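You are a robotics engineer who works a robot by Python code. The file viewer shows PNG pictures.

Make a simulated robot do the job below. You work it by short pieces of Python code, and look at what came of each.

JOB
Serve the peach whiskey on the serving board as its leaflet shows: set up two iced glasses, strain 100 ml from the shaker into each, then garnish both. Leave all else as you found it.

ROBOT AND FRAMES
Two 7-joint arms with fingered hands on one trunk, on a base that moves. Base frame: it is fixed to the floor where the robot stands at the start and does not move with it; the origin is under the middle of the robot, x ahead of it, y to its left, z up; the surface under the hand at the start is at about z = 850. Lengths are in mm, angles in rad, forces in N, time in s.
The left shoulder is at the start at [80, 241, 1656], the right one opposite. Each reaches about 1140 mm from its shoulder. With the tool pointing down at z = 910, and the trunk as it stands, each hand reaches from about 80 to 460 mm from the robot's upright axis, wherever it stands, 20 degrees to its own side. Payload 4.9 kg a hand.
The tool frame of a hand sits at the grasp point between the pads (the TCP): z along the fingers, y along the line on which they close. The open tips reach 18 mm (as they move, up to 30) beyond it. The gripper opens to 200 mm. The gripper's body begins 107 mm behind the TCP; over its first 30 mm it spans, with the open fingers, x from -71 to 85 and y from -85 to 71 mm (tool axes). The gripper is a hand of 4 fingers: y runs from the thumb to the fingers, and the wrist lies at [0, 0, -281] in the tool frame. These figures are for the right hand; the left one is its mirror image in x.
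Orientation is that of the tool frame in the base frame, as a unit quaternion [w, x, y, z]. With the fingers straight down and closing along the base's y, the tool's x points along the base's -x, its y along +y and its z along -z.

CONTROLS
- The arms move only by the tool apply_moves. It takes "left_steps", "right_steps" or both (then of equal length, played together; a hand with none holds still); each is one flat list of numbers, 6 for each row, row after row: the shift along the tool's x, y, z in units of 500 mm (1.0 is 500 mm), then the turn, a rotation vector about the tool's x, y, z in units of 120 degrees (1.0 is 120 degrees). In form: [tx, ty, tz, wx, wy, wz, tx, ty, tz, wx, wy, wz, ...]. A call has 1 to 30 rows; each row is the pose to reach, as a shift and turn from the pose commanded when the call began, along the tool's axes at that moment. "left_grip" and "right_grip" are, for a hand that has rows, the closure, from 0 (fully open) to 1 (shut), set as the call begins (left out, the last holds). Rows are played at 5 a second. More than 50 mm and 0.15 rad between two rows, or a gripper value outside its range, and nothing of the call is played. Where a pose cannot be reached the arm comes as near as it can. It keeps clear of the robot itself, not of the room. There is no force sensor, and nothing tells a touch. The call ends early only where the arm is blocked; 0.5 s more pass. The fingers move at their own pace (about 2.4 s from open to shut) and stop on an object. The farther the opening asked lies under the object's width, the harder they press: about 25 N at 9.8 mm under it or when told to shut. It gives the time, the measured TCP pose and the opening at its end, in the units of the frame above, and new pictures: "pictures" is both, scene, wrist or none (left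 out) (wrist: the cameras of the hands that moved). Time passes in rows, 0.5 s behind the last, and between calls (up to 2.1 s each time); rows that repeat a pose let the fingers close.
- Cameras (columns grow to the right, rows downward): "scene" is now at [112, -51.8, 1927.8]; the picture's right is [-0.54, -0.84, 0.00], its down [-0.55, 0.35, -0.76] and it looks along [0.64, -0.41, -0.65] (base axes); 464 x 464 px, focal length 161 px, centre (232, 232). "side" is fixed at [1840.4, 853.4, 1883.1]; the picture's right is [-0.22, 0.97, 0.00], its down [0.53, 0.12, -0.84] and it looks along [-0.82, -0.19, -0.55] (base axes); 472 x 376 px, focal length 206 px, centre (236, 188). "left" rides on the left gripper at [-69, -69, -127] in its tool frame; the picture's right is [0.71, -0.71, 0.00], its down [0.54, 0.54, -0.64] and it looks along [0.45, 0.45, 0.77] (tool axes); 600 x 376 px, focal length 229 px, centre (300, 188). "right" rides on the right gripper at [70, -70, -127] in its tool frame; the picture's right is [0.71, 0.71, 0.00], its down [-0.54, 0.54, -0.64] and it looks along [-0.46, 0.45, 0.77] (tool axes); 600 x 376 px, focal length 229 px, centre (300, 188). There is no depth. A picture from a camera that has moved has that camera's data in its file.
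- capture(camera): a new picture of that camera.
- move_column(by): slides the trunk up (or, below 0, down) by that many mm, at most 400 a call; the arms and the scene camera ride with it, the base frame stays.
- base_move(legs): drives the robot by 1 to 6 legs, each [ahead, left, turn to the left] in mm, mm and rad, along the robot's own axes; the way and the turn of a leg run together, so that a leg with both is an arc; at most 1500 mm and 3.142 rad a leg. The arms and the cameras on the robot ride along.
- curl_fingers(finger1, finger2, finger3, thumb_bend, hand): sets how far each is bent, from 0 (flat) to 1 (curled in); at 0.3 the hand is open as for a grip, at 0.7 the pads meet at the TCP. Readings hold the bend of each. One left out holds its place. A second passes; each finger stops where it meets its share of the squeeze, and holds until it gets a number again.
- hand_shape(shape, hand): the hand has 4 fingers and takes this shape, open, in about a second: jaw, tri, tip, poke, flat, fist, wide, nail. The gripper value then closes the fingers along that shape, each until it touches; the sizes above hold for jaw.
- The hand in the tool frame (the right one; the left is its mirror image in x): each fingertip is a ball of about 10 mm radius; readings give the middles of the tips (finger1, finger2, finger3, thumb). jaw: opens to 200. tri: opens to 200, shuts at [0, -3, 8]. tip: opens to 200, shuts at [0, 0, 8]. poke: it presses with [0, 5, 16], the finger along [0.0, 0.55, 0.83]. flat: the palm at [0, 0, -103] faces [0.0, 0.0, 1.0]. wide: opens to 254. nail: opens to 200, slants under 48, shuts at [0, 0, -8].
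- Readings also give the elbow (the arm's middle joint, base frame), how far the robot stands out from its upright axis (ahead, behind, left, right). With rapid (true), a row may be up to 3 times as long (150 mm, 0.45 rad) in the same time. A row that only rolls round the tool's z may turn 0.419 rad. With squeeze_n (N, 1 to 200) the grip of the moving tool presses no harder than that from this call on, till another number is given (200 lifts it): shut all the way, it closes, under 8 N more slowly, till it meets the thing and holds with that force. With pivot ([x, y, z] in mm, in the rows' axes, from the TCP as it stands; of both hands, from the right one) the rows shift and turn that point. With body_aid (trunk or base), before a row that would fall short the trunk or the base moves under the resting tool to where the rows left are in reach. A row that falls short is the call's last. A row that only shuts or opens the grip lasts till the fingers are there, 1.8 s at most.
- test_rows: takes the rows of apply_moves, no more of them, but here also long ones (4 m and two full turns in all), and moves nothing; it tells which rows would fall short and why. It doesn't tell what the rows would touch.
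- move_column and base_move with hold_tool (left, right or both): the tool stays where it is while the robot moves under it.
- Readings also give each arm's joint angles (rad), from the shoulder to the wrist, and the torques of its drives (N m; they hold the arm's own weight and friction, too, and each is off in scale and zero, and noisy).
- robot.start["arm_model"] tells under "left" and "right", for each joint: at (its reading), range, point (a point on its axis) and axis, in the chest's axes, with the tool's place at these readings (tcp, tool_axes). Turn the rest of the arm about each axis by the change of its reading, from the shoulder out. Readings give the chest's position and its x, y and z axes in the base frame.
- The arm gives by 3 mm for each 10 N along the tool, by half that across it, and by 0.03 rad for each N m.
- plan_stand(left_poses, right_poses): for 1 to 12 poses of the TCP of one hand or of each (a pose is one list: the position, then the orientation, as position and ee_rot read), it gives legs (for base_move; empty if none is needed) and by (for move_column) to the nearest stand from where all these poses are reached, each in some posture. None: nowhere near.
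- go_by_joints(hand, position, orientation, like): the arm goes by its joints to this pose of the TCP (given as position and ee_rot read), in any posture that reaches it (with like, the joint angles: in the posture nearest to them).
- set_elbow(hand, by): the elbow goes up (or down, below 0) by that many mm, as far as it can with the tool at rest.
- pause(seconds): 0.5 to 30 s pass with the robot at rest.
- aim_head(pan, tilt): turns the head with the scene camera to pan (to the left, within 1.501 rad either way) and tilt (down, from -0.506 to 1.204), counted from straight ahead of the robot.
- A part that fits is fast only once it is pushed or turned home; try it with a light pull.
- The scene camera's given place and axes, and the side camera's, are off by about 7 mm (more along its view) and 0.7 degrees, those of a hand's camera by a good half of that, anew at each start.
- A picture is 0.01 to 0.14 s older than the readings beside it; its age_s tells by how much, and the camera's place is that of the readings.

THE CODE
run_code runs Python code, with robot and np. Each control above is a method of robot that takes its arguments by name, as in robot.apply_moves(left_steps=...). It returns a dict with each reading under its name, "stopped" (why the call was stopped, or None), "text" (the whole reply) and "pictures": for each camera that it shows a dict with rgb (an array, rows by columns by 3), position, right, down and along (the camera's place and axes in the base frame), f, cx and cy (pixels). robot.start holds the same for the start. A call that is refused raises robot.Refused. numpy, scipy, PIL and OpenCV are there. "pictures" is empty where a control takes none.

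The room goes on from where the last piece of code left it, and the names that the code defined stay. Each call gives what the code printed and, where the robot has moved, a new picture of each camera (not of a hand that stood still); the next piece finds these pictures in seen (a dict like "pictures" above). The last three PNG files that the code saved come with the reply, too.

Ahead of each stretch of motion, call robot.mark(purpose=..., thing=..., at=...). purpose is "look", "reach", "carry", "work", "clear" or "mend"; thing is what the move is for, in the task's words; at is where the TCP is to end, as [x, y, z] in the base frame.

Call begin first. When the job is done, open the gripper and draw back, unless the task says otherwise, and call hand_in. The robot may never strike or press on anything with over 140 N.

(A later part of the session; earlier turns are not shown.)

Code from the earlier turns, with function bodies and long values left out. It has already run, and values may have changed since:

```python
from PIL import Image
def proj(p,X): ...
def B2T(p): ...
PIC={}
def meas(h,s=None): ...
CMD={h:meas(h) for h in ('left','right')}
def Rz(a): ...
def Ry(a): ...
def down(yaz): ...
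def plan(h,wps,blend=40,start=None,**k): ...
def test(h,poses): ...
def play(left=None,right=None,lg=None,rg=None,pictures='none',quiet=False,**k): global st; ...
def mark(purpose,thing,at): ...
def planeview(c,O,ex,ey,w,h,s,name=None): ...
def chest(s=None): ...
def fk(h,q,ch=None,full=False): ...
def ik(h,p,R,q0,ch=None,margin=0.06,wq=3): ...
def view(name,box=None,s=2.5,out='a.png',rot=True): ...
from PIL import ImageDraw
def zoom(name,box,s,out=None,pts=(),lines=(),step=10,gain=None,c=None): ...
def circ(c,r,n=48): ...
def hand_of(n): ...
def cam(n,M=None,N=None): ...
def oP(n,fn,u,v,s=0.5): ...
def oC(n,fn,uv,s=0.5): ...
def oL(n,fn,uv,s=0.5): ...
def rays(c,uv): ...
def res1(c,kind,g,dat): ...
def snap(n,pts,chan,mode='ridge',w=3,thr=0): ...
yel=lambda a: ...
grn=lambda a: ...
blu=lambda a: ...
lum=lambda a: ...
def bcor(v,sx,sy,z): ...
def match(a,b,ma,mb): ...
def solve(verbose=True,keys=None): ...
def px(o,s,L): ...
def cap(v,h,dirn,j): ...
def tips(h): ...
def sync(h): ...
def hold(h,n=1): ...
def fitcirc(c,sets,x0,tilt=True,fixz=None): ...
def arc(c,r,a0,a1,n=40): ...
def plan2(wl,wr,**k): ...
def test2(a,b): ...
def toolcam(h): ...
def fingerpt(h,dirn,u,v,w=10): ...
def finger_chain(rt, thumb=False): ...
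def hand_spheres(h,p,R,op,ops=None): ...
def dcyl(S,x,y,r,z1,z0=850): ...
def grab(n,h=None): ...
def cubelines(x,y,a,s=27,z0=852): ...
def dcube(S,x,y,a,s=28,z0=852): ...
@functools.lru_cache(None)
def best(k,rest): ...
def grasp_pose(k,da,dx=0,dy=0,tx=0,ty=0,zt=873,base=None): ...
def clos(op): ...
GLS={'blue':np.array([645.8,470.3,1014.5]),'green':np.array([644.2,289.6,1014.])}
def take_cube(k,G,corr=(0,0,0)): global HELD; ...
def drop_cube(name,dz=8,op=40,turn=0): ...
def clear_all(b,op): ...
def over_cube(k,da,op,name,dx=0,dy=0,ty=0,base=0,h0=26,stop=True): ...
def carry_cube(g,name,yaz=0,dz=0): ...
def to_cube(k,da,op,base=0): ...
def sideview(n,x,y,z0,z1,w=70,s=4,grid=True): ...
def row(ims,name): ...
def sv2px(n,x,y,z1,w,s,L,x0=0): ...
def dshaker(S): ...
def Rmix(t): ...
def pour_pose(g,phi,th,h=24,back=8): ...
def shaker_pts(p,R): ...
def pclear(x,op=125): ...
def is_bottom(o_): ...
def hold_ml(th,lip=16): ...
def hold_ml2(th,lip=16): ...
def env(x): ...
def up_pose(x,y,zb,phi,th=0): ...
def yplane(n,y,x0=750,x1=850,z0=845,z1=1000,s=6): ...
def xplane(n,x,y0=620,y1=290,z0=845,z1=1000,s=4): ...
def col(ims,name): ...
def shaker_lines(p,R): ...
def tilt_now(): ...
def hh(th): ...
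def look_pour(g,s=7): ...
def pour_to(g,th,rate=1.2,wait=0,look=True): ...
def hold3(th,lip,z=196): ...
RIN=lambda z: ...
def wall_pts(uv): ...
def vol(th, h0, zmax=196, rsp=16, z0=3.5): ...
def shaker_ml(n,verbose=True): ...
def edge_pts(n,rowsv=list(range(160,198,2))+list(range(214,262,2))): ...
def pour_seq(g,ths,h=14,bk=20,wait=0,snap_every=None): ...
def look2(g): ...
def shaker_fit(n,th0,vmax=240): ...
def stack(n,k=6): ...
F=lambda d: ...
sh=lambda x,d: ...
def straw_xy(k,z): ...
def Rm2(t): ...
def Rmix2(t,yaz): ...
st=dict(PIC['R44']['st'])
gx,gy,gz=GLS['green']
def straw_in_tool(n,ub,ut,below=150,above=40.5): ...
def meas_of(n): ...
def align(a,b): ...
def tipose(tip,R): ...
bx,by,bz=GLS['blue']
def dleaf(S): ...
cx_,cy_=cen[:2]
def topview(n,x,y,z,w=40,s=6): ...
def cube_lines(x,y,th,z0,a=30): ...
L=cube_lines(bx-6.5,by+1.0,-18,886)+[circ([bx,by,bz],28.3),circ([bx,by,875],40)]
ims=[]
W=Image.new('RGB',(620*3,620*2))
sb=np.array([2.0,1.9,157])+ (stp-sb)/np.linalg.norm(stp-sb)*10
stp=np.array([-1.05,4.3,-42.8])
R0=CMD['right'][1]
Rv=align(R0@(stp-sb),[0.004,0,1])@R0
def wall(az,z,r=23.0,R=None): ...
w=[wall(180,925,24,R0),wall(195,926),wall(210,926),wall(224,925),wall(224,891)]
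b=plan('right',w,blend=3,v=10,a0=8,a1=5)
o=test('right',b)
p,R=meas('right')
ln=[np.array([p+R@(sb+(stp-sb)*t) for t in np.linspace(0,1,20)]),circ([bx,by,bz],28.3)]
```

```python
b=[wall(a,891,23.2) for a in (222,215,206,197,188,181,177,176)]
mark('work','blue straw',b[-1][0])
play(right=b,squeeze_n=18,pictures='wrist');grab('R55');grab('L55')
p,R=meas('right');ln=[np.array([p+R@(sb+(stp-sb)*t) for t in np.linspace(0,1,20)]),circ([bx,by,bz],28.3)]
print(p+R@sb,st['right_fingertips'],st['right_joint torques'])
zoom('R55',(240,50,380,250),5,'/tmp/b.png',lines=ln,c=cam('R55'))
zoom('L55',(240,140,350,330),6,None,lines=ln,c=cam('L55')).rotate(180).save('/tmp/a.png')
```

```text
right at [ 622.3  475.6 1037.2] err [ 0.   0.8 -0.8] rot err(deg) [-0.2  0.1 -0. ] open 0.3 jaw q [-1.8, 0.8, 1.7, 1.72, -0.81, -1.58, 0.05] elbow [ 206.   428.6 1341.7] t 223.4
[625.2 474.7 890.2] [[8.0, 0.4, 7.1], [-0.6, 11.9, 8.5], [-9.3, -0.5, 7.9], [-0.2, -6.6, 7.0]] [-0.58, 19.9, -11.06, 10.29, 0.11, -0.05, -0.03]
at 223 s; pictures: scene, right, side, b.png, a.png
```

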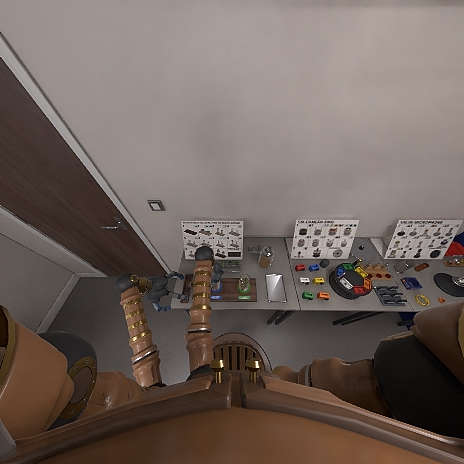

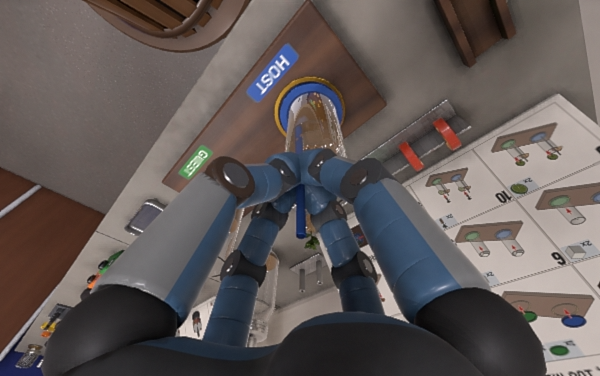

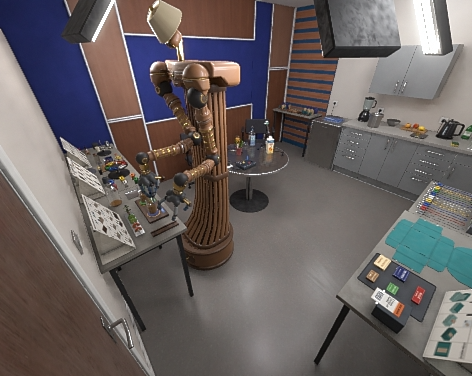

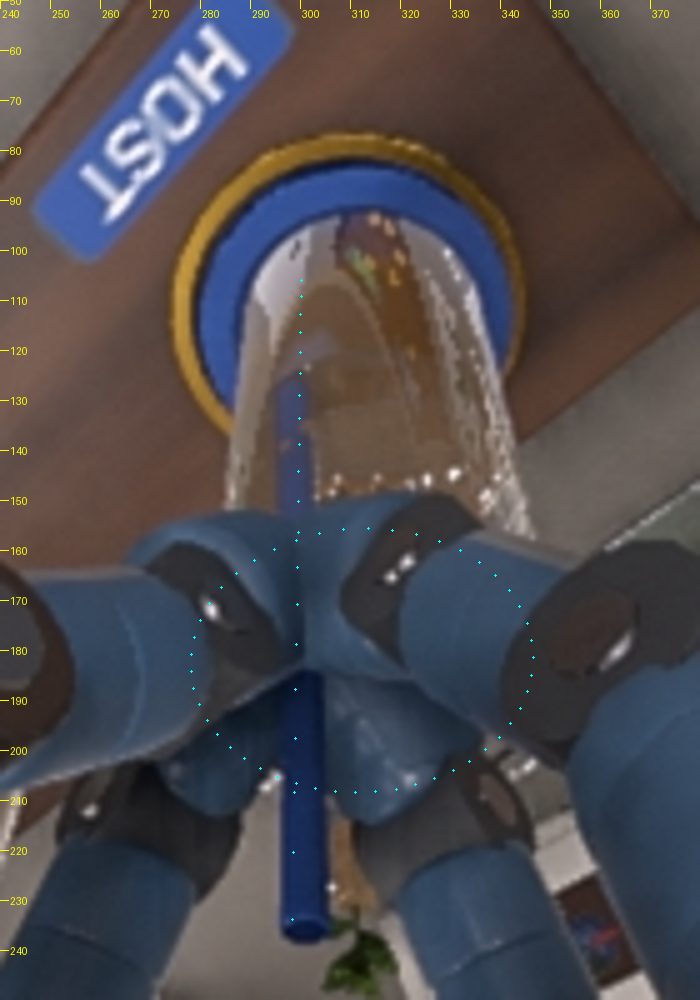

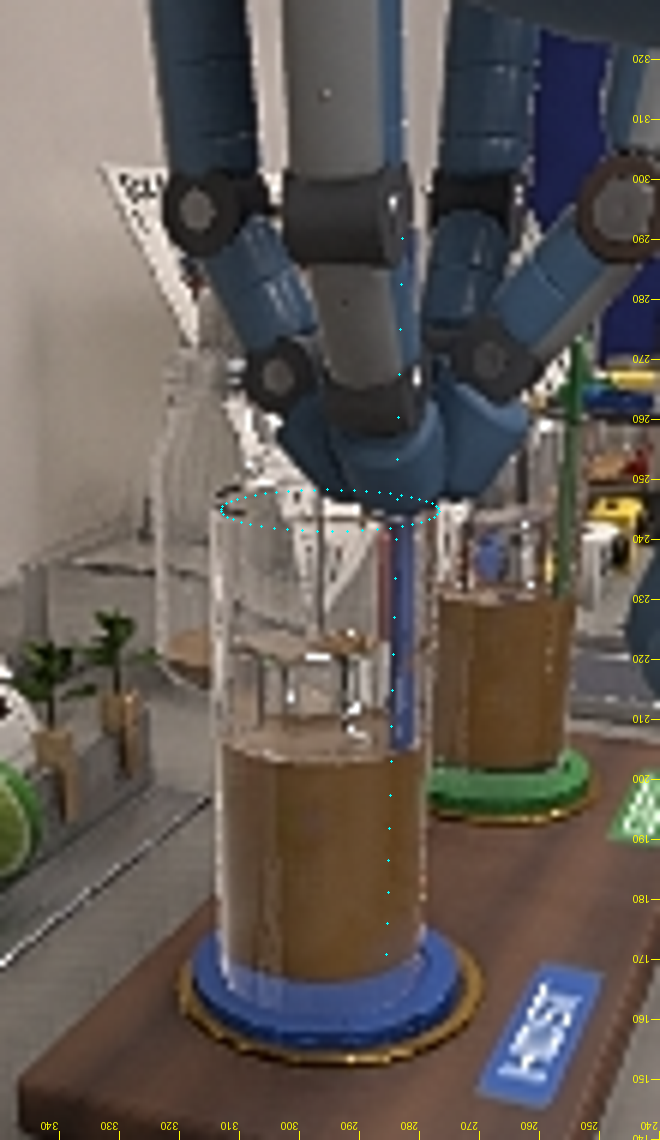

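```python
names=[n for n in PIC if (n[0] in 'LRlr') and 'tool' not in n]
def views(P,maxd=330):
    out=[]
    for n in names:
        c=cam(n);d=np.array(P,float)-c['position']
        if d@c['along']>0 and np.linalg.norm(d)<maxd:
            u,v=proj(c,P)
            if 5<u<595 and 5<v<320: out.append((n,int(u),int(v),round(np.linalg.norm(d)),round(np.degrees(np.arctan2(-d[2],np.hypot(*d[:2])))),round(np.degrees(np.arctan2(d[1],d[0])))))
    return out
for k,P in (('peach1',[792,582,890]),('lime1',[791,482,890]),('mint1',[790,382,910]),('mint2',[790,332,910])): print(k,views(P,380))
print(robot.start['arm_model']['left'])
```

```text
peach1 [('L3', 279, 169, 334, 44, -7), ('L4', 238, 277, 339, 27, -16), ('L5', 233, 314, 318, 20, -15), ('L6', 404, 275, 293, 26, 26), ('L7', 407, 282, 291, 25, 26), ('L8', 393, 252, 308, 31, 25), ('L9', 217, 251, 248, 32, -23), ('L12', 211, 99, 284, 62, -48), ('L13', 192, 118, 239, 57, -48), ('L14', 192, 118, 238, 57, -48), ('L15', 377, 206, 351, 42, 26), ('L16', 377, 212, 345, 41, 25), ('R28', 441, 124, 346, 52, 10), ('R29', 442, 123, 347, 52, 11), ('R33', 442, 123, 348, 52, 11), ('R34', 442, 123, 348, 52, 11), ('Rp10', 136, 100, 318, 29, 59), ('Rp11', 97, 54, 318, 28, 58), ('Rp12', 97, 54, 318, 28, 58), ('R54', 461, 127, 362, 49, 12), ('R55', 448, 138, 363, 48, 8)]
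lime1 [('left1', 134, 107, 371, 50, 73), ('L3', 210, 169, 356, 41, -28), ('L4', 164, 276, 375, 24, -32), ('L5', 147, 314, 355, 18, -32), ('L6', 313, 275, 269, 29, 4), ('L7', 314, 282, 267, 27, 4), ('L8', 310, 251, 286, 34, 3), ('L9', 116, 251, 296, 26, -43), ('L10', 476, 275, 334, 23, 39), ('L11', 455, 249, 348, 28, 39), ('L12', 119, 99, 331, 49, -66), ('L13', 81, 117, 294, 43, -67), ('L14', 81, 118, 293, 43, -67), ('L15', 308, 206, 332, 45, 3), ('L16', 307, 212, 326, 44, 3), ('R22', 253, 182, 368, 50, 17), ('R23', 248, 185, 360, 49, 17), ('R26', 516, 77, 365, 48, 30), ('R28', 372, 169, 349, 51, -17), ('R29', 373, 168, 349, 51, -16), ('R31', 515, 75, 365, 48, 29), ('R32', 515, 75, 365, 48, 29), ('R33', 373, 168, 351, 51, -16), ('R34', 373, 168, 351, 51, -16), ('R35', 514, 77, 364, 48, 29), ('R36', 514, 76, 365, 48, 29), ('Rp10', 69, 157, 252, 38, 44), ('R54', 390, 171, 361, 49, -12), ('R55', 381, 180, 367, 48, -16)]
mint1 [('left1', 163, 46, 302, 62, 62), ('L6', 217, 293, 272, 24, -20), ('L7', 216, 300, 271, 22, -20), ('L8', 222, 266, 288, 29, -20), ('L10', 392, 293, 278, 23, 22), ('L11', 378, 263, 293, 30, 21), ('L15', 236, 215, 329, 41, -21), ('L16', 233, 222, 324, 39, -21), ('R17', 333, 204, 355, 33, 24), ('R18', 334, 208, 350, 32, 24), ('R19', 332, 210, 352, 32, 23), ('R22', 185, 157, 347, 49, -8), ('R23', 178, 157, 339, 48, -8), ('R25', 393, 166, 355, 45, 11), ('R26', 434, 143, 329, 50, 6), ('R28', 321, 212, 365, 44, -38), ('R29', 322, 212, 365, 44, -38), ('R31', 433, 141, 329, 50, 5), ('R32', 433, 141, 329, 50, 5), ('R33', 322, 212, 366, 44, -37), ('R34', 322, 211, 366, 44, -37), ('R35', 433, 142, 329, 50, 5), ('R36', 433, 142, 329, 50, 5), ('R37', 72, 179, 352, 28, 54), ('R40', 192, 158, 308, 31, 56), ('Rp1', 174, 144, 307, 30, 56), ('Rp2', 167, 138, 303, 29, 56),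 ('Rp3', 162, 134, 305, 29, 55), ('Rp4', 151, 128, 303, 29, 55), ('Rp5', 141, 119, 304, 28, 55), ('Rp6', 164, 124, 296, 28, 57), ('Rq2', 164, 124, 296, 28, 57), ('Rq3', 164, 124, 296, 28, 57), ('Rp7', 143, 107, 295, 27, 57), ('Rp8', 143, 106, 295, 27, 57), ('Rp9', 136, 100, 294, 27, 57), ('R48', 471, 7, 327, 58, -4), ('R49', 481, 8, 312, 57, -4), ('R54', 337, 213, 374, 42, -33)]
mint2 [('L6', 168, 293, 291, 22, -30), ('L7', 167, 300, 290, 21, -30), ('L8', 178, 266, 306, 27, -30), ('L10', 343, 293, 265, 24, 11), ('L11', 335, 263, 282, 31, 10), ('L15', 199, 215, 346, 38, -31), ('L16', 196, 222, 341, 37, -31), ('R17', 302, 196, 341, 35, 14), ('R18', 302, 201, 336, 34, 15), ('R19', 300, 203, 339, 33, 14), ('R22', 146, 137, 355, 48, -20), ('R23', 137, 135, 347, 47, -20), ('R24', 563, 225, 300, 23, 46), ('R25', 358, 176, 352, 46, 0), ('R26', 397, 166, 330, 50, -8), ('R30', 521, 293, 378, 19, 42), ('R31', 396, 165, 330, 50, -8), ('R32', 397, 165, 330, 50, -8), ('R35', 396, 166, 330, 50, -8), ('R36', 396, 166, 330, 50, -8), ('R37', 117, 179, 318, 31, 47), ('R38', 19, 245, 263, 33, 67), ('R39', 18, 247, 263, 34, 67), ('R40', 176, 188, 275, 36, 49), ('Rp1', 154, 173, 273, 34, 49), ('Rp2', 145, 167, 270, 33, 48), ('Rp3', 139, 162, 271, 33, 48), ('Rp4', 126, 157, 270, 33, 48), ('Rp5', 114, 147, 270, 32, 48), ('Rp6', 141, 152, 261, 32, 50), ('Rq2', 141, 152, 261, 32, 50), ('Rq3', 141, 152, 261, 32, 50), ('Rp7', 114, 133, 260, 31, 50), ('Rp8', 114, 133, 260, 31, 50), ('Rp9', 106, 127, 259, 31, 50), ('R41', 31, 256, 270, 36, 66), ('R42', 28, 253, 267, 35, 66), ('R43', 88, 101, 356, 56, 56), ('R48', 449, 65, 332, 57, -20), ('R49', 456, 68, 318, 55, -20)]
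{'at': [-0.48346, 0.13003, -0.11362, 1.83539, 0.01518, -1.9628, 2.17276], 'range': [[-1.8675, 1.8675], [-1.15192, 2.16421], [-2.56563, 2.56563], [0.03491, 2.56563], [-2.86234, 2.86234], [-2.00713, 2.00713], [-3.00197, 3.00197]], 'point': [[75.2, 243.4, 110.3], [75.5, 243.2, 0.0], [91.2, 235.0, -133.0], [161.9, 192.6, -437.8], [275.9, 115.0, -424.9], [489.2, -31.7, -316.4], [489.5, -31.8, -386.4]], 'axis': [[-0.0027, 0.0014, 1.0], [-0.4649, -0.8854, 0.0], [-0.1175, 0.0617, 0.9912], [-0.5614, -0.8274, -0.0151], [-0.7599, 0.5227, -0.3865], [-0.5663, -0.8242, -0.0011], [-0.0045, 0.0018, 1.0]], 'slides': [False, False, False, False, False, False, False], 'tcp': [490.5, -32.2, -597.1], 'tool_axes': [[-1.0, 0.0, -0.0045], [0.0, 1.0, -0.0018], [0.0045, -0.0018, -1.0]]}
at 223 s; pictures: none, as the robot has not moved
```

```python
def montage(ims,ncol,out):
    w=max(i.width for i in ims);h=max(i.height for i in ims);W=Image.new('RGB',(w*ncol,h*((len(ims)+ncol-1)//ncol)))
    for i,im in enumerate(ims): W.paste(im,((i%ncol)*w,(i//ncol)*h))
    W.save(out)
montage([yplane(n,y,755,830,855,925,6) for n,y in (('L14',587.5),('L14',537.5),('L14',485.5),('L14',435.5),('L50',587.5),('L50',537.5),('L50',485.5),('L50',435.5),('Rp10',576.5),('Rp10',526.5),('Rp10',478.5),('left1',428.5))],4,'/tmp/a.png')
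montage([yplane(n,y,755,830,855,960,6) for n,y in (('Rp8',327),('R42',327),('R40',327),('left1',327),('Rp8',377),('L14',387),('L50',387),('left1',377))],4,'/tmp/b.png')
montage([xplane(n,790,420,300,855,965,5) for n in ('L10','L11','R17','R25','R49','L8')],3,'/tmp/c.png')
```

```text
at 223 s; pictures: a.png, b.png, c.png
```

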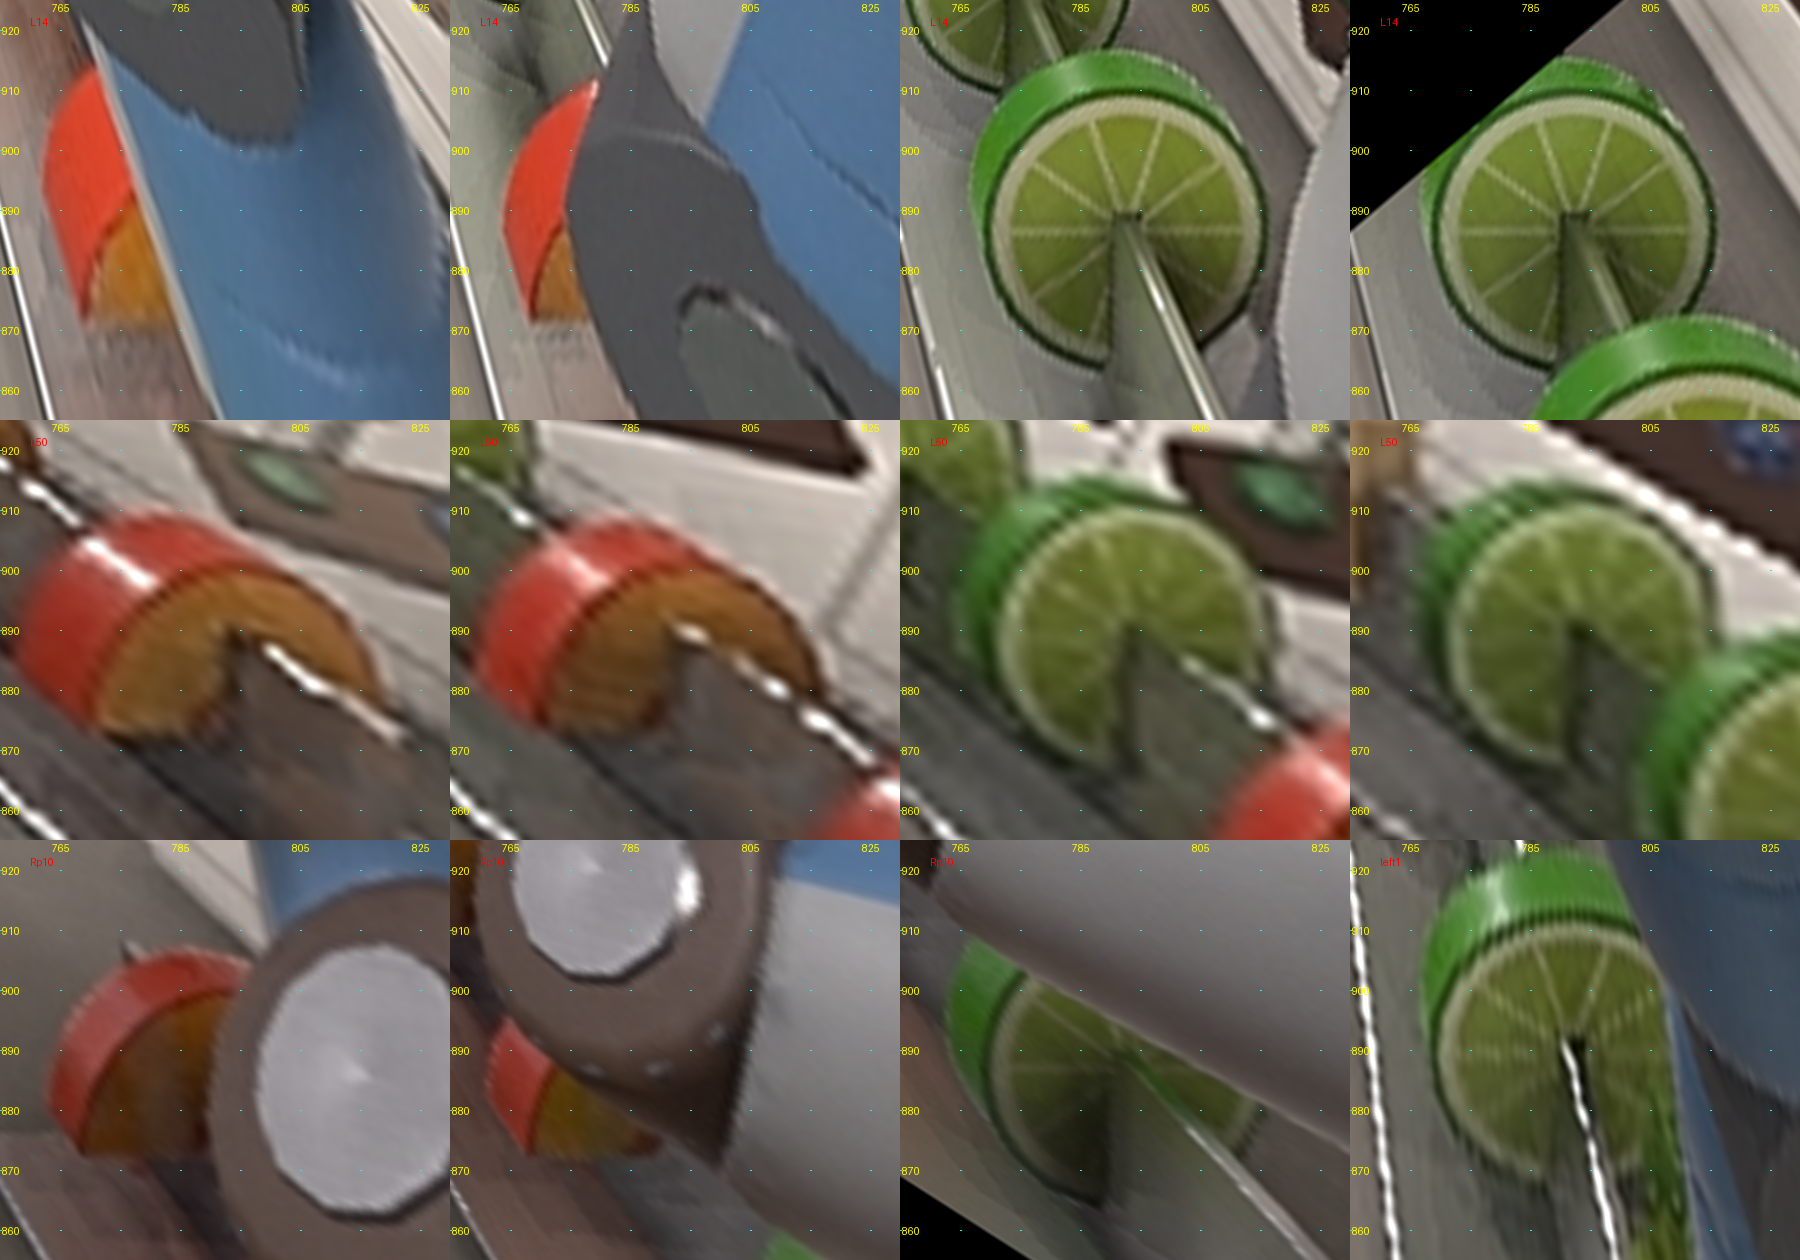

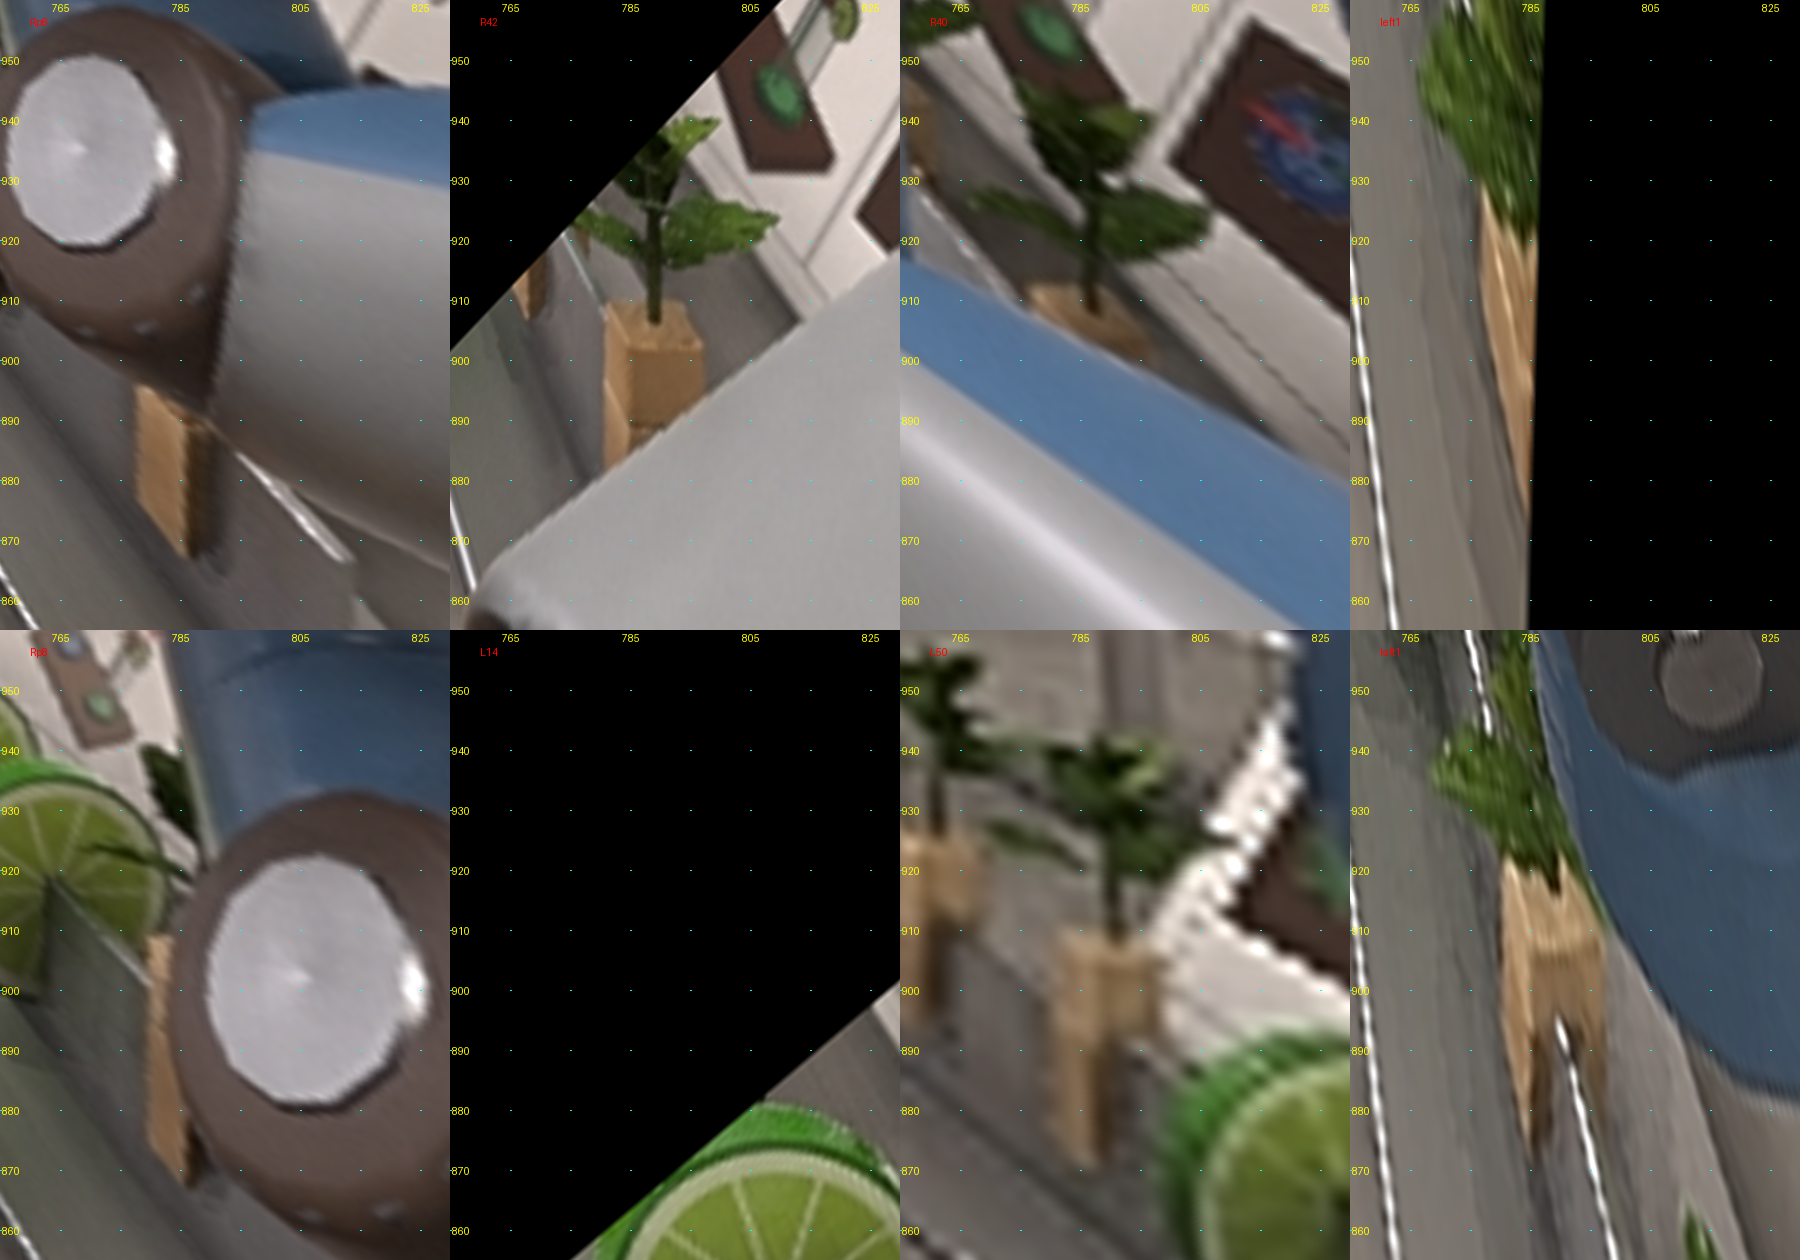

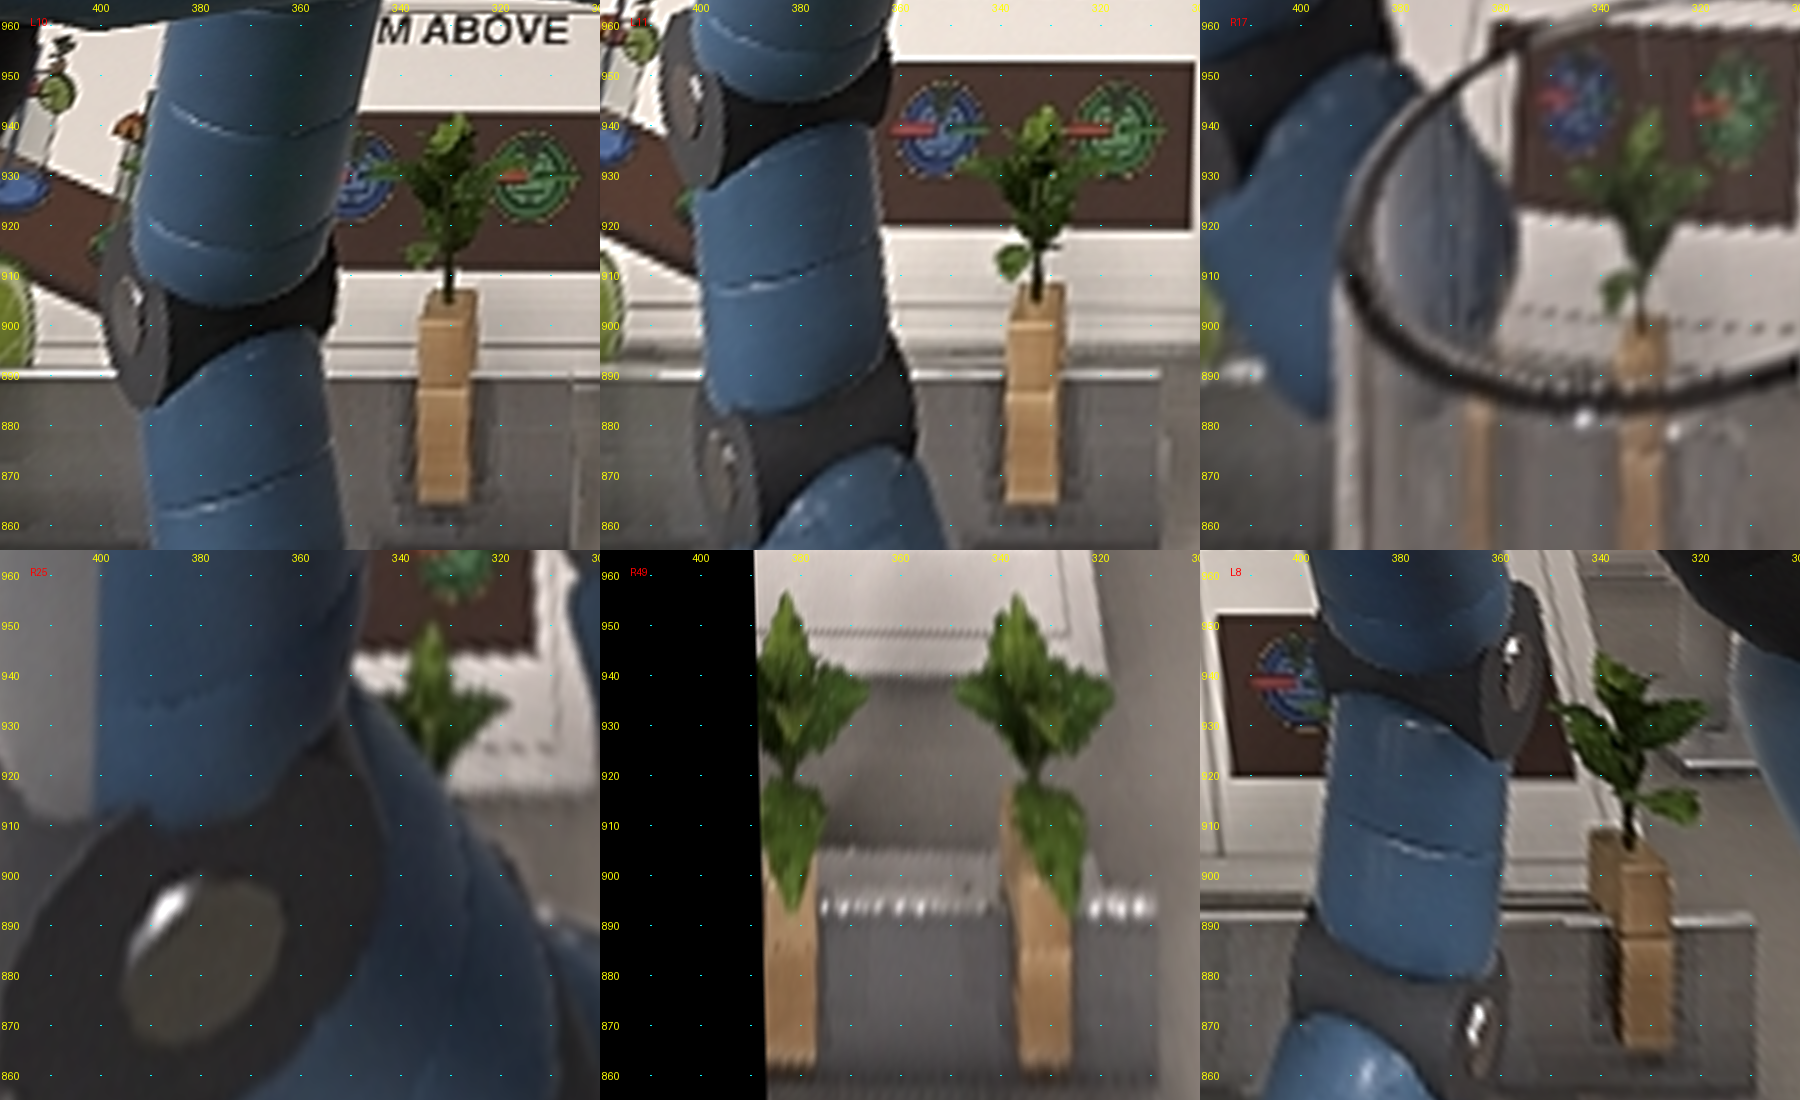

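```python
RAILZ=890.6
def railx(y): return 789.9+(y-300)*2.6/300
# garnish frames: origin = top of slot, axes: a (in plane, horizontal), n (normal), z
GAR={k:dict(kind=k[:-1],S=np.array([railx(y),y,RAILZ]),R=Rz(-0.5)) for k,y in (('peach1',582),('peach2',532),('lime1',482),('lime2',432),('mint1',382),('mint2',332))}
def sd_box(q,h): d=np.abs(q)-h;return np.linalg.norm(np.maximum(d,0),axis=1)+np.minimum(d.max(1),0)
def sd_seg(C,a,b):
    a=np.array(a,float);e=np.array(b,float)-a;t=np.clip((C-a)@e/(e@e),0,1);return np.linalg.norm(C-a-t[:,None]*e,axis=1)
def sd_gar(C,g,leaves=True):
    q=(C-g['S'])@g['R'];k=g['kind']
    def ext(d2,h): dn=np.abs(q[:,1])-h;return np.hypot(np.maximum(d2,0),np.maximum(dn,0))+np.minimum(np.maximum(d2,dn),0)
    if k=='peach': return ext(np.maximum(np.hypot(q[:,0],q[:,2]+15.6)-25,-18-q[:,2]),5.8)
    if k=='lime': return ext(np.hypot(q[:,0],q[:,2]+3.3)-23,3.3)
    d=np.minimum(sd_box(q-[0,0,-4.5],np.array([6,5,18.5])),sd_seg(q,[0,0,14],[0,0,50])-1.5)
    if leaves:
        for a,b_ in (([0,0,26],[18,0,33]),([0,0,26],[-18,0,33]),([0,0,35],[0,12,41]),([0,0,35],[0,-12,41]),([0,0,43],[9,0,49]),([0,0,43],[-9,0,49])): d=np.minimum(d,sd_seg(q,a,b_)-3)
    return d
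STRAW={'blue':([bx-24,by,888],[bx-24,by,1079]),'green':([gx-23,gy,888],[gx-23,gy,1079])}
def clear(S,skip=(),leaves=True):
    C,rad=S;D={}
    D['table']=C[:,2]-855
    D['board']=sd_box(C-[628,380,860],np.array([95,170,8.6]))
    D['rail']=sd_box(np.c_[C[:,0]-railx(C[:,1]),C[:,1]-457,C[:,2]-870.6],np.array([1.4,150,20]))
    for k,(x,y,z) in GLS.items():
        r=np.hypot(C[:,0]-x,C[:,1]-y);D[k]=np.hypot(np.maximum(np.abs(r-28.3)-1.3,0),np.maximum(C[:,2]-z,0))
        D['straw_'+k]=sd_seg(C,*STRAW[k])-2.5
    for k,g in GAR.items(): D[k]=sd_gar(C,g,leaves)
    out={k:(v-rad).min() for k,v in D.items() if k not in skip}
    out['leaflet']=dleaf(S);out['shaker']=dshaker(S)
    return out
def worst(S,skip=(),n=3,leaves=True):
    o=clear(S,skip,leaves);return ' '.join('%s %.1f'%(k,o[k]) for k in sorted(o,key=o.get)[:n])
def LS(p,R,f1,f2,f3,th): return hand_spheres('left',p,R,0,ops=[f3,f2,f1,th])
def bend(r): return 0.3+(110-r)/250
# grip poses in the garnish frame
def gpose(g,pinch,Rl):
    R=g['R']@Rl;return (g['S']+g['R']@np.array(pinch,float)-8*R[:,2],R)
GP={'peach':([-14,0,-7],Ry(-15)@down(90))}
FP=(53,21,28,21)
for k in ('peach1','peach2'):
    p,R=gpose(GAR[k],*GP['peach']);print(k,p,R[:,2],worst(LS(p,R,*FP),n=6))
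def rimframe(gl,az,turn): x,y,z=GLS[gl];return dict(S=np.array([x+28.3*np.cos(np.radians(az)),y+28.3*np.sin(np.radians(az)),z]),R=Rz(turn))
for gl in GLS:
    p,R=gpose(rimframe(gl,90,-90),*GP['peach']);print(gl,p,R[:,2],worst(LS(p,R,*FP),n=6))
pp,Rp=gpose(GAR['peach1'],*GP['peach'])
pl,Rl0=CMD['left'];print(pl)
def Rl(t): return Rz(-68*(1-t))@Ry(-25+10*t)@down(-45+135*t)@np.eye(3)
wl=[(pl+(pp+[0,0,55]-pl)*t+np.array([0,45,45])*np.sin(np.pi*t)*(1 if t<1 else 0),Rz(-0.5*t)@Rl(t)) for t in (0.2,0.4,0.6,0.8,1.0)]
pr,Rr0=CMD['right']
ROBS=Rz(58)@Ry(-27)@down(45);pobs=np.array([505,95,1012.])
wr=[(pr+[0,0,78],Rr0),([575,340,1125],Rz(20)@Ry(-10)@down(20)),([520,190,1070],Rz(42)@Ry(-20)@down(36)),(pobs,ROBS)]
a=plan('left',wl,blend=30,v=42,w=0.14);b=plan('right',wr,blend=25,n=len(a));print(len(a),len(plan('right',wr,blend=25)))
o=test2(a,b)
for i,((p,R),(q,Q)) in enumerate(zip(a,b)):
    S1=LS(p,R,*[max(21,80-8*i)]*4);S2=hand_spheres('right',q,Q,28 if i<8 else min(150,28+16*(i-8)))
    print(i,np.round(p),worst(S1,n=1),'|',np.round(q),worst(S2,n=1),'| hands',round((np.linalg.norm(S1[0][:,None]-S2[0][None],axis=2)-S1[1][:,None]-S2[1][None]).min()))
```

```text
peach1 [776.3 582.1 891.3] [ 0.3 -0.  -1. ] peach2 0.3 rail 2.1 peach1 4.7 table 10.9 board 25.4 lime1 32.8
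peach2 [775.8 532.1 891.3] [ 0.3 -0.  -1. ] peach1 -7.1 lime1 -3.2 rail 2.1 peach2 4.7 board 6.4 table 10.9
blue [ 645.8  514.7 1016.3] [ 0.  -0.3 -1. ] blue 7.1 straw_blue 12.6 green 121.4 board 122.3 table 135.9 lime1 139.3
green [ 644.2  334.  1015.7] [ 0.  -0.3 -1. ] green 7.1 straw_green 11.7 blue 27.3 straw_blue 43.1 mint2 111.4 mint1 119.8
[ 565.  685. 1010.]
28 19
left hand would fall short: row 24, 25 (row 24: joint 3, 7 at its end (1 is at the shoulder); short by 2.0 mm and 0.314 rad; another posture of the arm reaches the last pose; with body_aid the robot looks for a place from which the rows are in reach)
right hand would fall short: row 27, 28 (row 27: joint 3, 7 at its end (1 is at the shoulder); short by 8.0 mm and 0.035 rad; another posture of the arm reaches the last pose; with body_aid the robot looks for a place from which the rows are in reach)
left fingertips at the last pose, as now bent (base frame): [[1033.0, -60.0, 960.0], [1021.0, 50.0, 939.0], [911.0, 35.0, 918.0], [924.0, -75.0, 939.0]]
right fingertips at the last pose, as now bent (base frame): [[454.0, -228.0, 1004.0], [466.0, -221.0, 1010.0], [470.0, -235.0, 1009.0], [459.0, -236.0, 1005.0]]
0 [ 568.  685. 1011.] table 113.6 | [ 622.  475. 1045.] straw_blue 6.6 | hands 87
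1 [ 573.  686. 1013.] table 116.7 | [ 622.  475. 1059.] straw_blue 6.6 | hands 92
2 [ 581.  687. 1015.] table 120.7 | [ 622.  475. 1078.] straw_blue 6.6 | hands 85
3 [ 590.  688. 1018.] table 125.3 | [ 622.  474. 1102.] straw_blue 13.1 | hands 85
4 [ 598.  690. 1021.] table 130.4 | [ 617.  459. 1117.] straw_blue 20.0 | hands 102
5 [ 607.  690. 1023.] table 135.5 | [ 611.  443. 1118.] straw_blue 21.0 | hands 123
6 [ 615.  690. 1024.] table 139.4 | [ 605.  427. 1119.] straw_blue 30.5 | hands 150
7 [ 624.  689. 1025.] table 143.1 | [ 600.  410. 1120.] straw_blue 44.5 | hands 178
8 [ 632.  688. 1026.] table 145.0 | [ 594.  394. 1121.] straw_blue 59.9 | hands 195
9 [ 640.  688. 1027.] table 145.9 | [ 588.  378. 1122.] straw_green 54.6 | hands 209
10 [ 649.  686. 1027.] blue 143.4 | [ 582.  361. 1124.] straw_green 43.5 | hands 222
11 [ 657.  683. 1025.] blue 134.9 | [ 577.  345. 1124.] straw_green 32.5 | hands 236
12 [ 666.  679. 1022.] blue 126.7 | [ 570.  327. 1120.] straw_green 25.9 | hands 239
13 [ 674.  675. 1020.] blue 120.5 | [ 563.  308. 1113.] straw_green 27.9 | hands 245
14 [ 682.  671. 1017.] blue 116.6 | [ 556.  288. 1106.] straw_green 38.8 | hands 240
15 [ 691.  666. 1014.] blue 114.9 | [ 549.  269. 1099.] straw_green 50.7 | hands 236
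16 [ 699.  660. 1009.] straw_blue 108.0 | [ 542.  250. 1092.] straw_green 47.1 | hands 236
17 [ 708.  652. 1004.] straw_blue 93.5 | [ 535.  231. 1085.] straw_green 48.2 | hands 244
18 [716. 645. 998.] straw_blue 84.9 | [ 528.  212. 1078.] straw_green 57.0 | hands 259
19 [724. 638. 992.] straw_blue 83.6 | [ 522.  193. 1070.] straw_green 70.6 | hands 280
20 [733. 630. 986.] blue 78.4 | [ 517.  174. 1060.] straw_green 85.9 | hands 304
21 [741. 621. 979.] blue 70.0 | [ 515.  155. 1049.] straw_green 102.5 | hands 330
22 [749. 612. 971.] peach1 62.9 | [ 512.  138. 1038.] straw_green 119.1 | hands 357
23 [758. 603. 963.] peach1 52.5 | [ 510.  124. 1030.] table 130.2 | hands 379
24 [765. 594. 956.] peach1 43.0 | [ 508.  112. 1023.] table 122.9 | hands 391
25 [771. 588. 951.] peach1 36.8 | [ 506.  104. 1017.] table 117.5 | hands 399
26 [775. 584. 948.] peach1 33.6 | [ 505.   98. 1014.] table 113.9 | hands 404
27 [776. 582. 946.] peach1 32.0 | [ 505.   95. 1012.] table 112.1 | hands 407
at 223 s; pictures: scene, side
```

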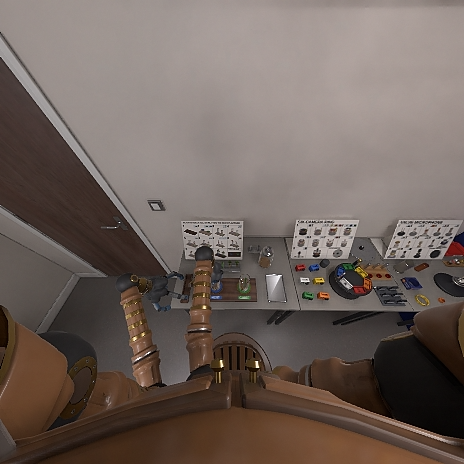

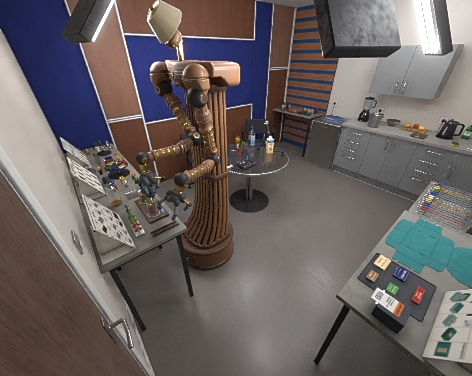

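```python
montage([yplane('L53',474,560,700,1020,1160,6),yplane('L55',474,560,700,990,1130,6)],2,'/tmp/a.png')
print(meas_of('L53') if False else B2T(PIC['L53']['st']['right_position']),B2T(PIC['L55']['st']['right_position']))
```

```text
[ 623.6  474.3 1065.7] [ 622.3  475.6 1037.2]
at 223 s; pictures: a.png
```

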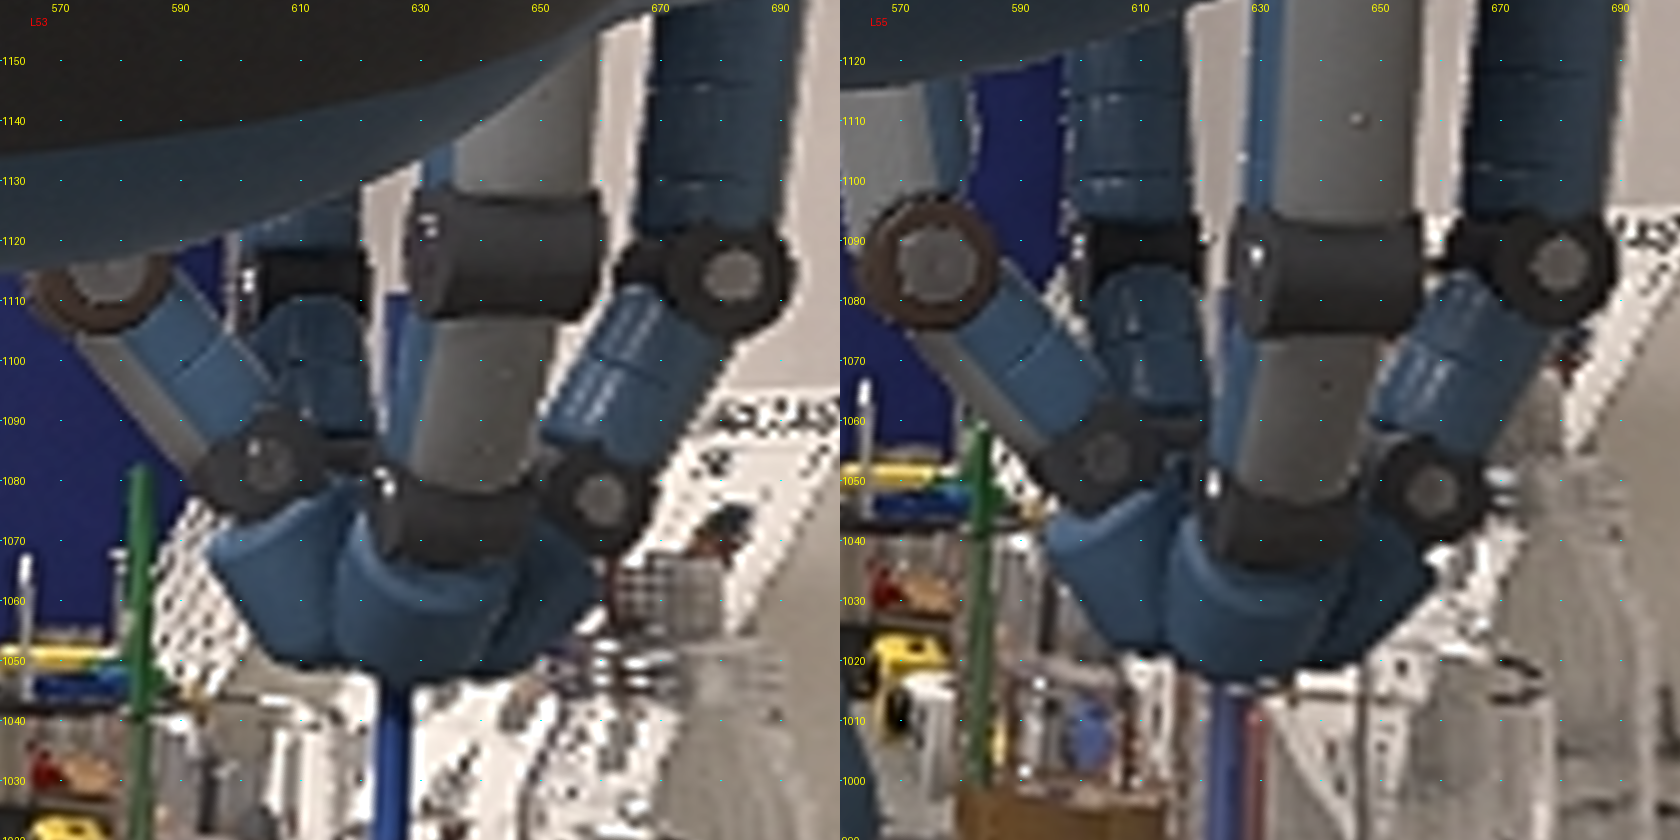

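```python
def finger_chain(rt,thumb=False):
    dj=np.interp(rt,[10,48,53.5,60,110],[31,65,71,76,105]);dz=np.interp(rt,[10,48,60,110],[-8,-10,-11.4,-17.5])
    mj=np.interp(rt,[10,48,53.5,60,110,146],[53.5,78,82,85,92,105]);mz=np.interp(rt,[10,48,60,110],[-45,-49,-52,-56])
    t=thumb and rt<100
    return np.array([[rt,8,10.5],[dj-(5.5 if t else 0),dz-(6 if t else 0),10.5],[mj-(1 if t else 0),mz-(2 if t else 0),12.5],[57,-118,14]])
for k in ('peach1','peach2'):
    p,R=gpose(GAR[k],*GP['peach']);print(k,worst(LS(p,R,53,21,28,20),n=6))
qr=np.array(st['right_joint angles'])
# follow the cartesian path with my own ik to see the posture, then the joint path to a natural posture
wr=[(pr+[0,0,78],Rr0),([570,340,1135],Rz(10)@Ry(-10)@down(20)),([535,230,1120],Rz(20)@Ry(-18)@down(36))]
b=plan('right',wr,blend=25);o=test('right',b)
q=qr
for p,R in b: q,e=ik('right',p,R,q)
print(np.round(q,2),e,fk('right',q,full=True)[2][3])
qn,e=ik('right',pobs,ROBS,np.array([-0.16,-0.26,-0.36,2.04,-0.54,-1.82,-2.3]));print(np.round(qn,2),e,fk('right',qn,full=True)[2][3])
for t in np.linspace(0,1,11):
    p,R,J=fk('right',q+(qn-q)*t,full=True);print(np.round(p),np.round(R[:,2],2),np.round(J[3]),worst(hand_spheres('right',p,R,140),n=2))
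```

```text
peach1 rail 2.1 peach1 3.7 peach2 4.0 table 10.9 board 27.5 leaflet 36.1
peach2 peach1 -3.9 lime1 1.2 rail 2.1 peach2 3.7 board 8.9 table 10.9
every row is in reach
right fingertips at the last pose, as now bent (base frame): [[564.0, -136.0, 1112.0], [578.0, -141.0, 1116.0], [569.0, -153.0, 1115.0], [561.0, -146.0, 1112.0]]
[-1.8  1.1  2.4  2.5 -0.4 -1.4 -1.9] 0.0035773176036122093 [ 173.4  501.8 1439.8]
[ 0.5 -0.5  0.1  2.2  0.5 -1.7 -2.2] 0.05384528021670469 [  74.8  187.8 1246.5]
[ 535.  230. 1120.] [ 0.3  0.1 -0.9] [ 173.  502. 1440.] straw_green 55.3 green 112.2
[ 671.  152. 1188.] [ 0.5  0.  -0.8] [ 269.  470. 1385.] straw_green 100.3 green 136.6
[ 759.   67. 1265.] [ 0.7 -0.1 -0.7] [ 343.  412. 1337.] shaker 178.1 straw_green 226.0
[ 805.   -6. 1331.] [ 0.8 -0.1 -0.6] [ 389.  336. 1296.] shaker 232.3 straw_green 333.4
[ 823.  -58. 1367.] [ 0.8 -0.2 -0.6] [ 401.  254. 1262.] shaker 287.2 leaflet 400.2
[ 820.  -91. 1362.] [ 0.8 -0.2 -0.6] [ 382.  179. 1236.] shaker 312.6 leaflet 415.2
[ 796. -109. 1317.] [ 0.8 -0.2 -0.6] [ 335.  122. 1219.] shaker 280.4 table 386.4
[ 747. -108. 1240.] [ 0.7 -0.1 -0.8] [ 270.   91. 1210.] shaker 226.6 table 317.7
[ 674.  -81. 1148.] [ 0.5 -0.  -0.9] [ 196.   91. 1211.] shaker 199.7 table 235.7
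[ 586.  -15. 1065.] [ 0.4  0.2 -0.9] [ 127.  125. 1223.] table 160.8 shaker 178.2
[ 505.   95. 1012.] [ 0.2  0.4 -0.9] [  75.  188. 1246.] table 113.7 green 150.0
at 223 s; pictures: scene, side
```

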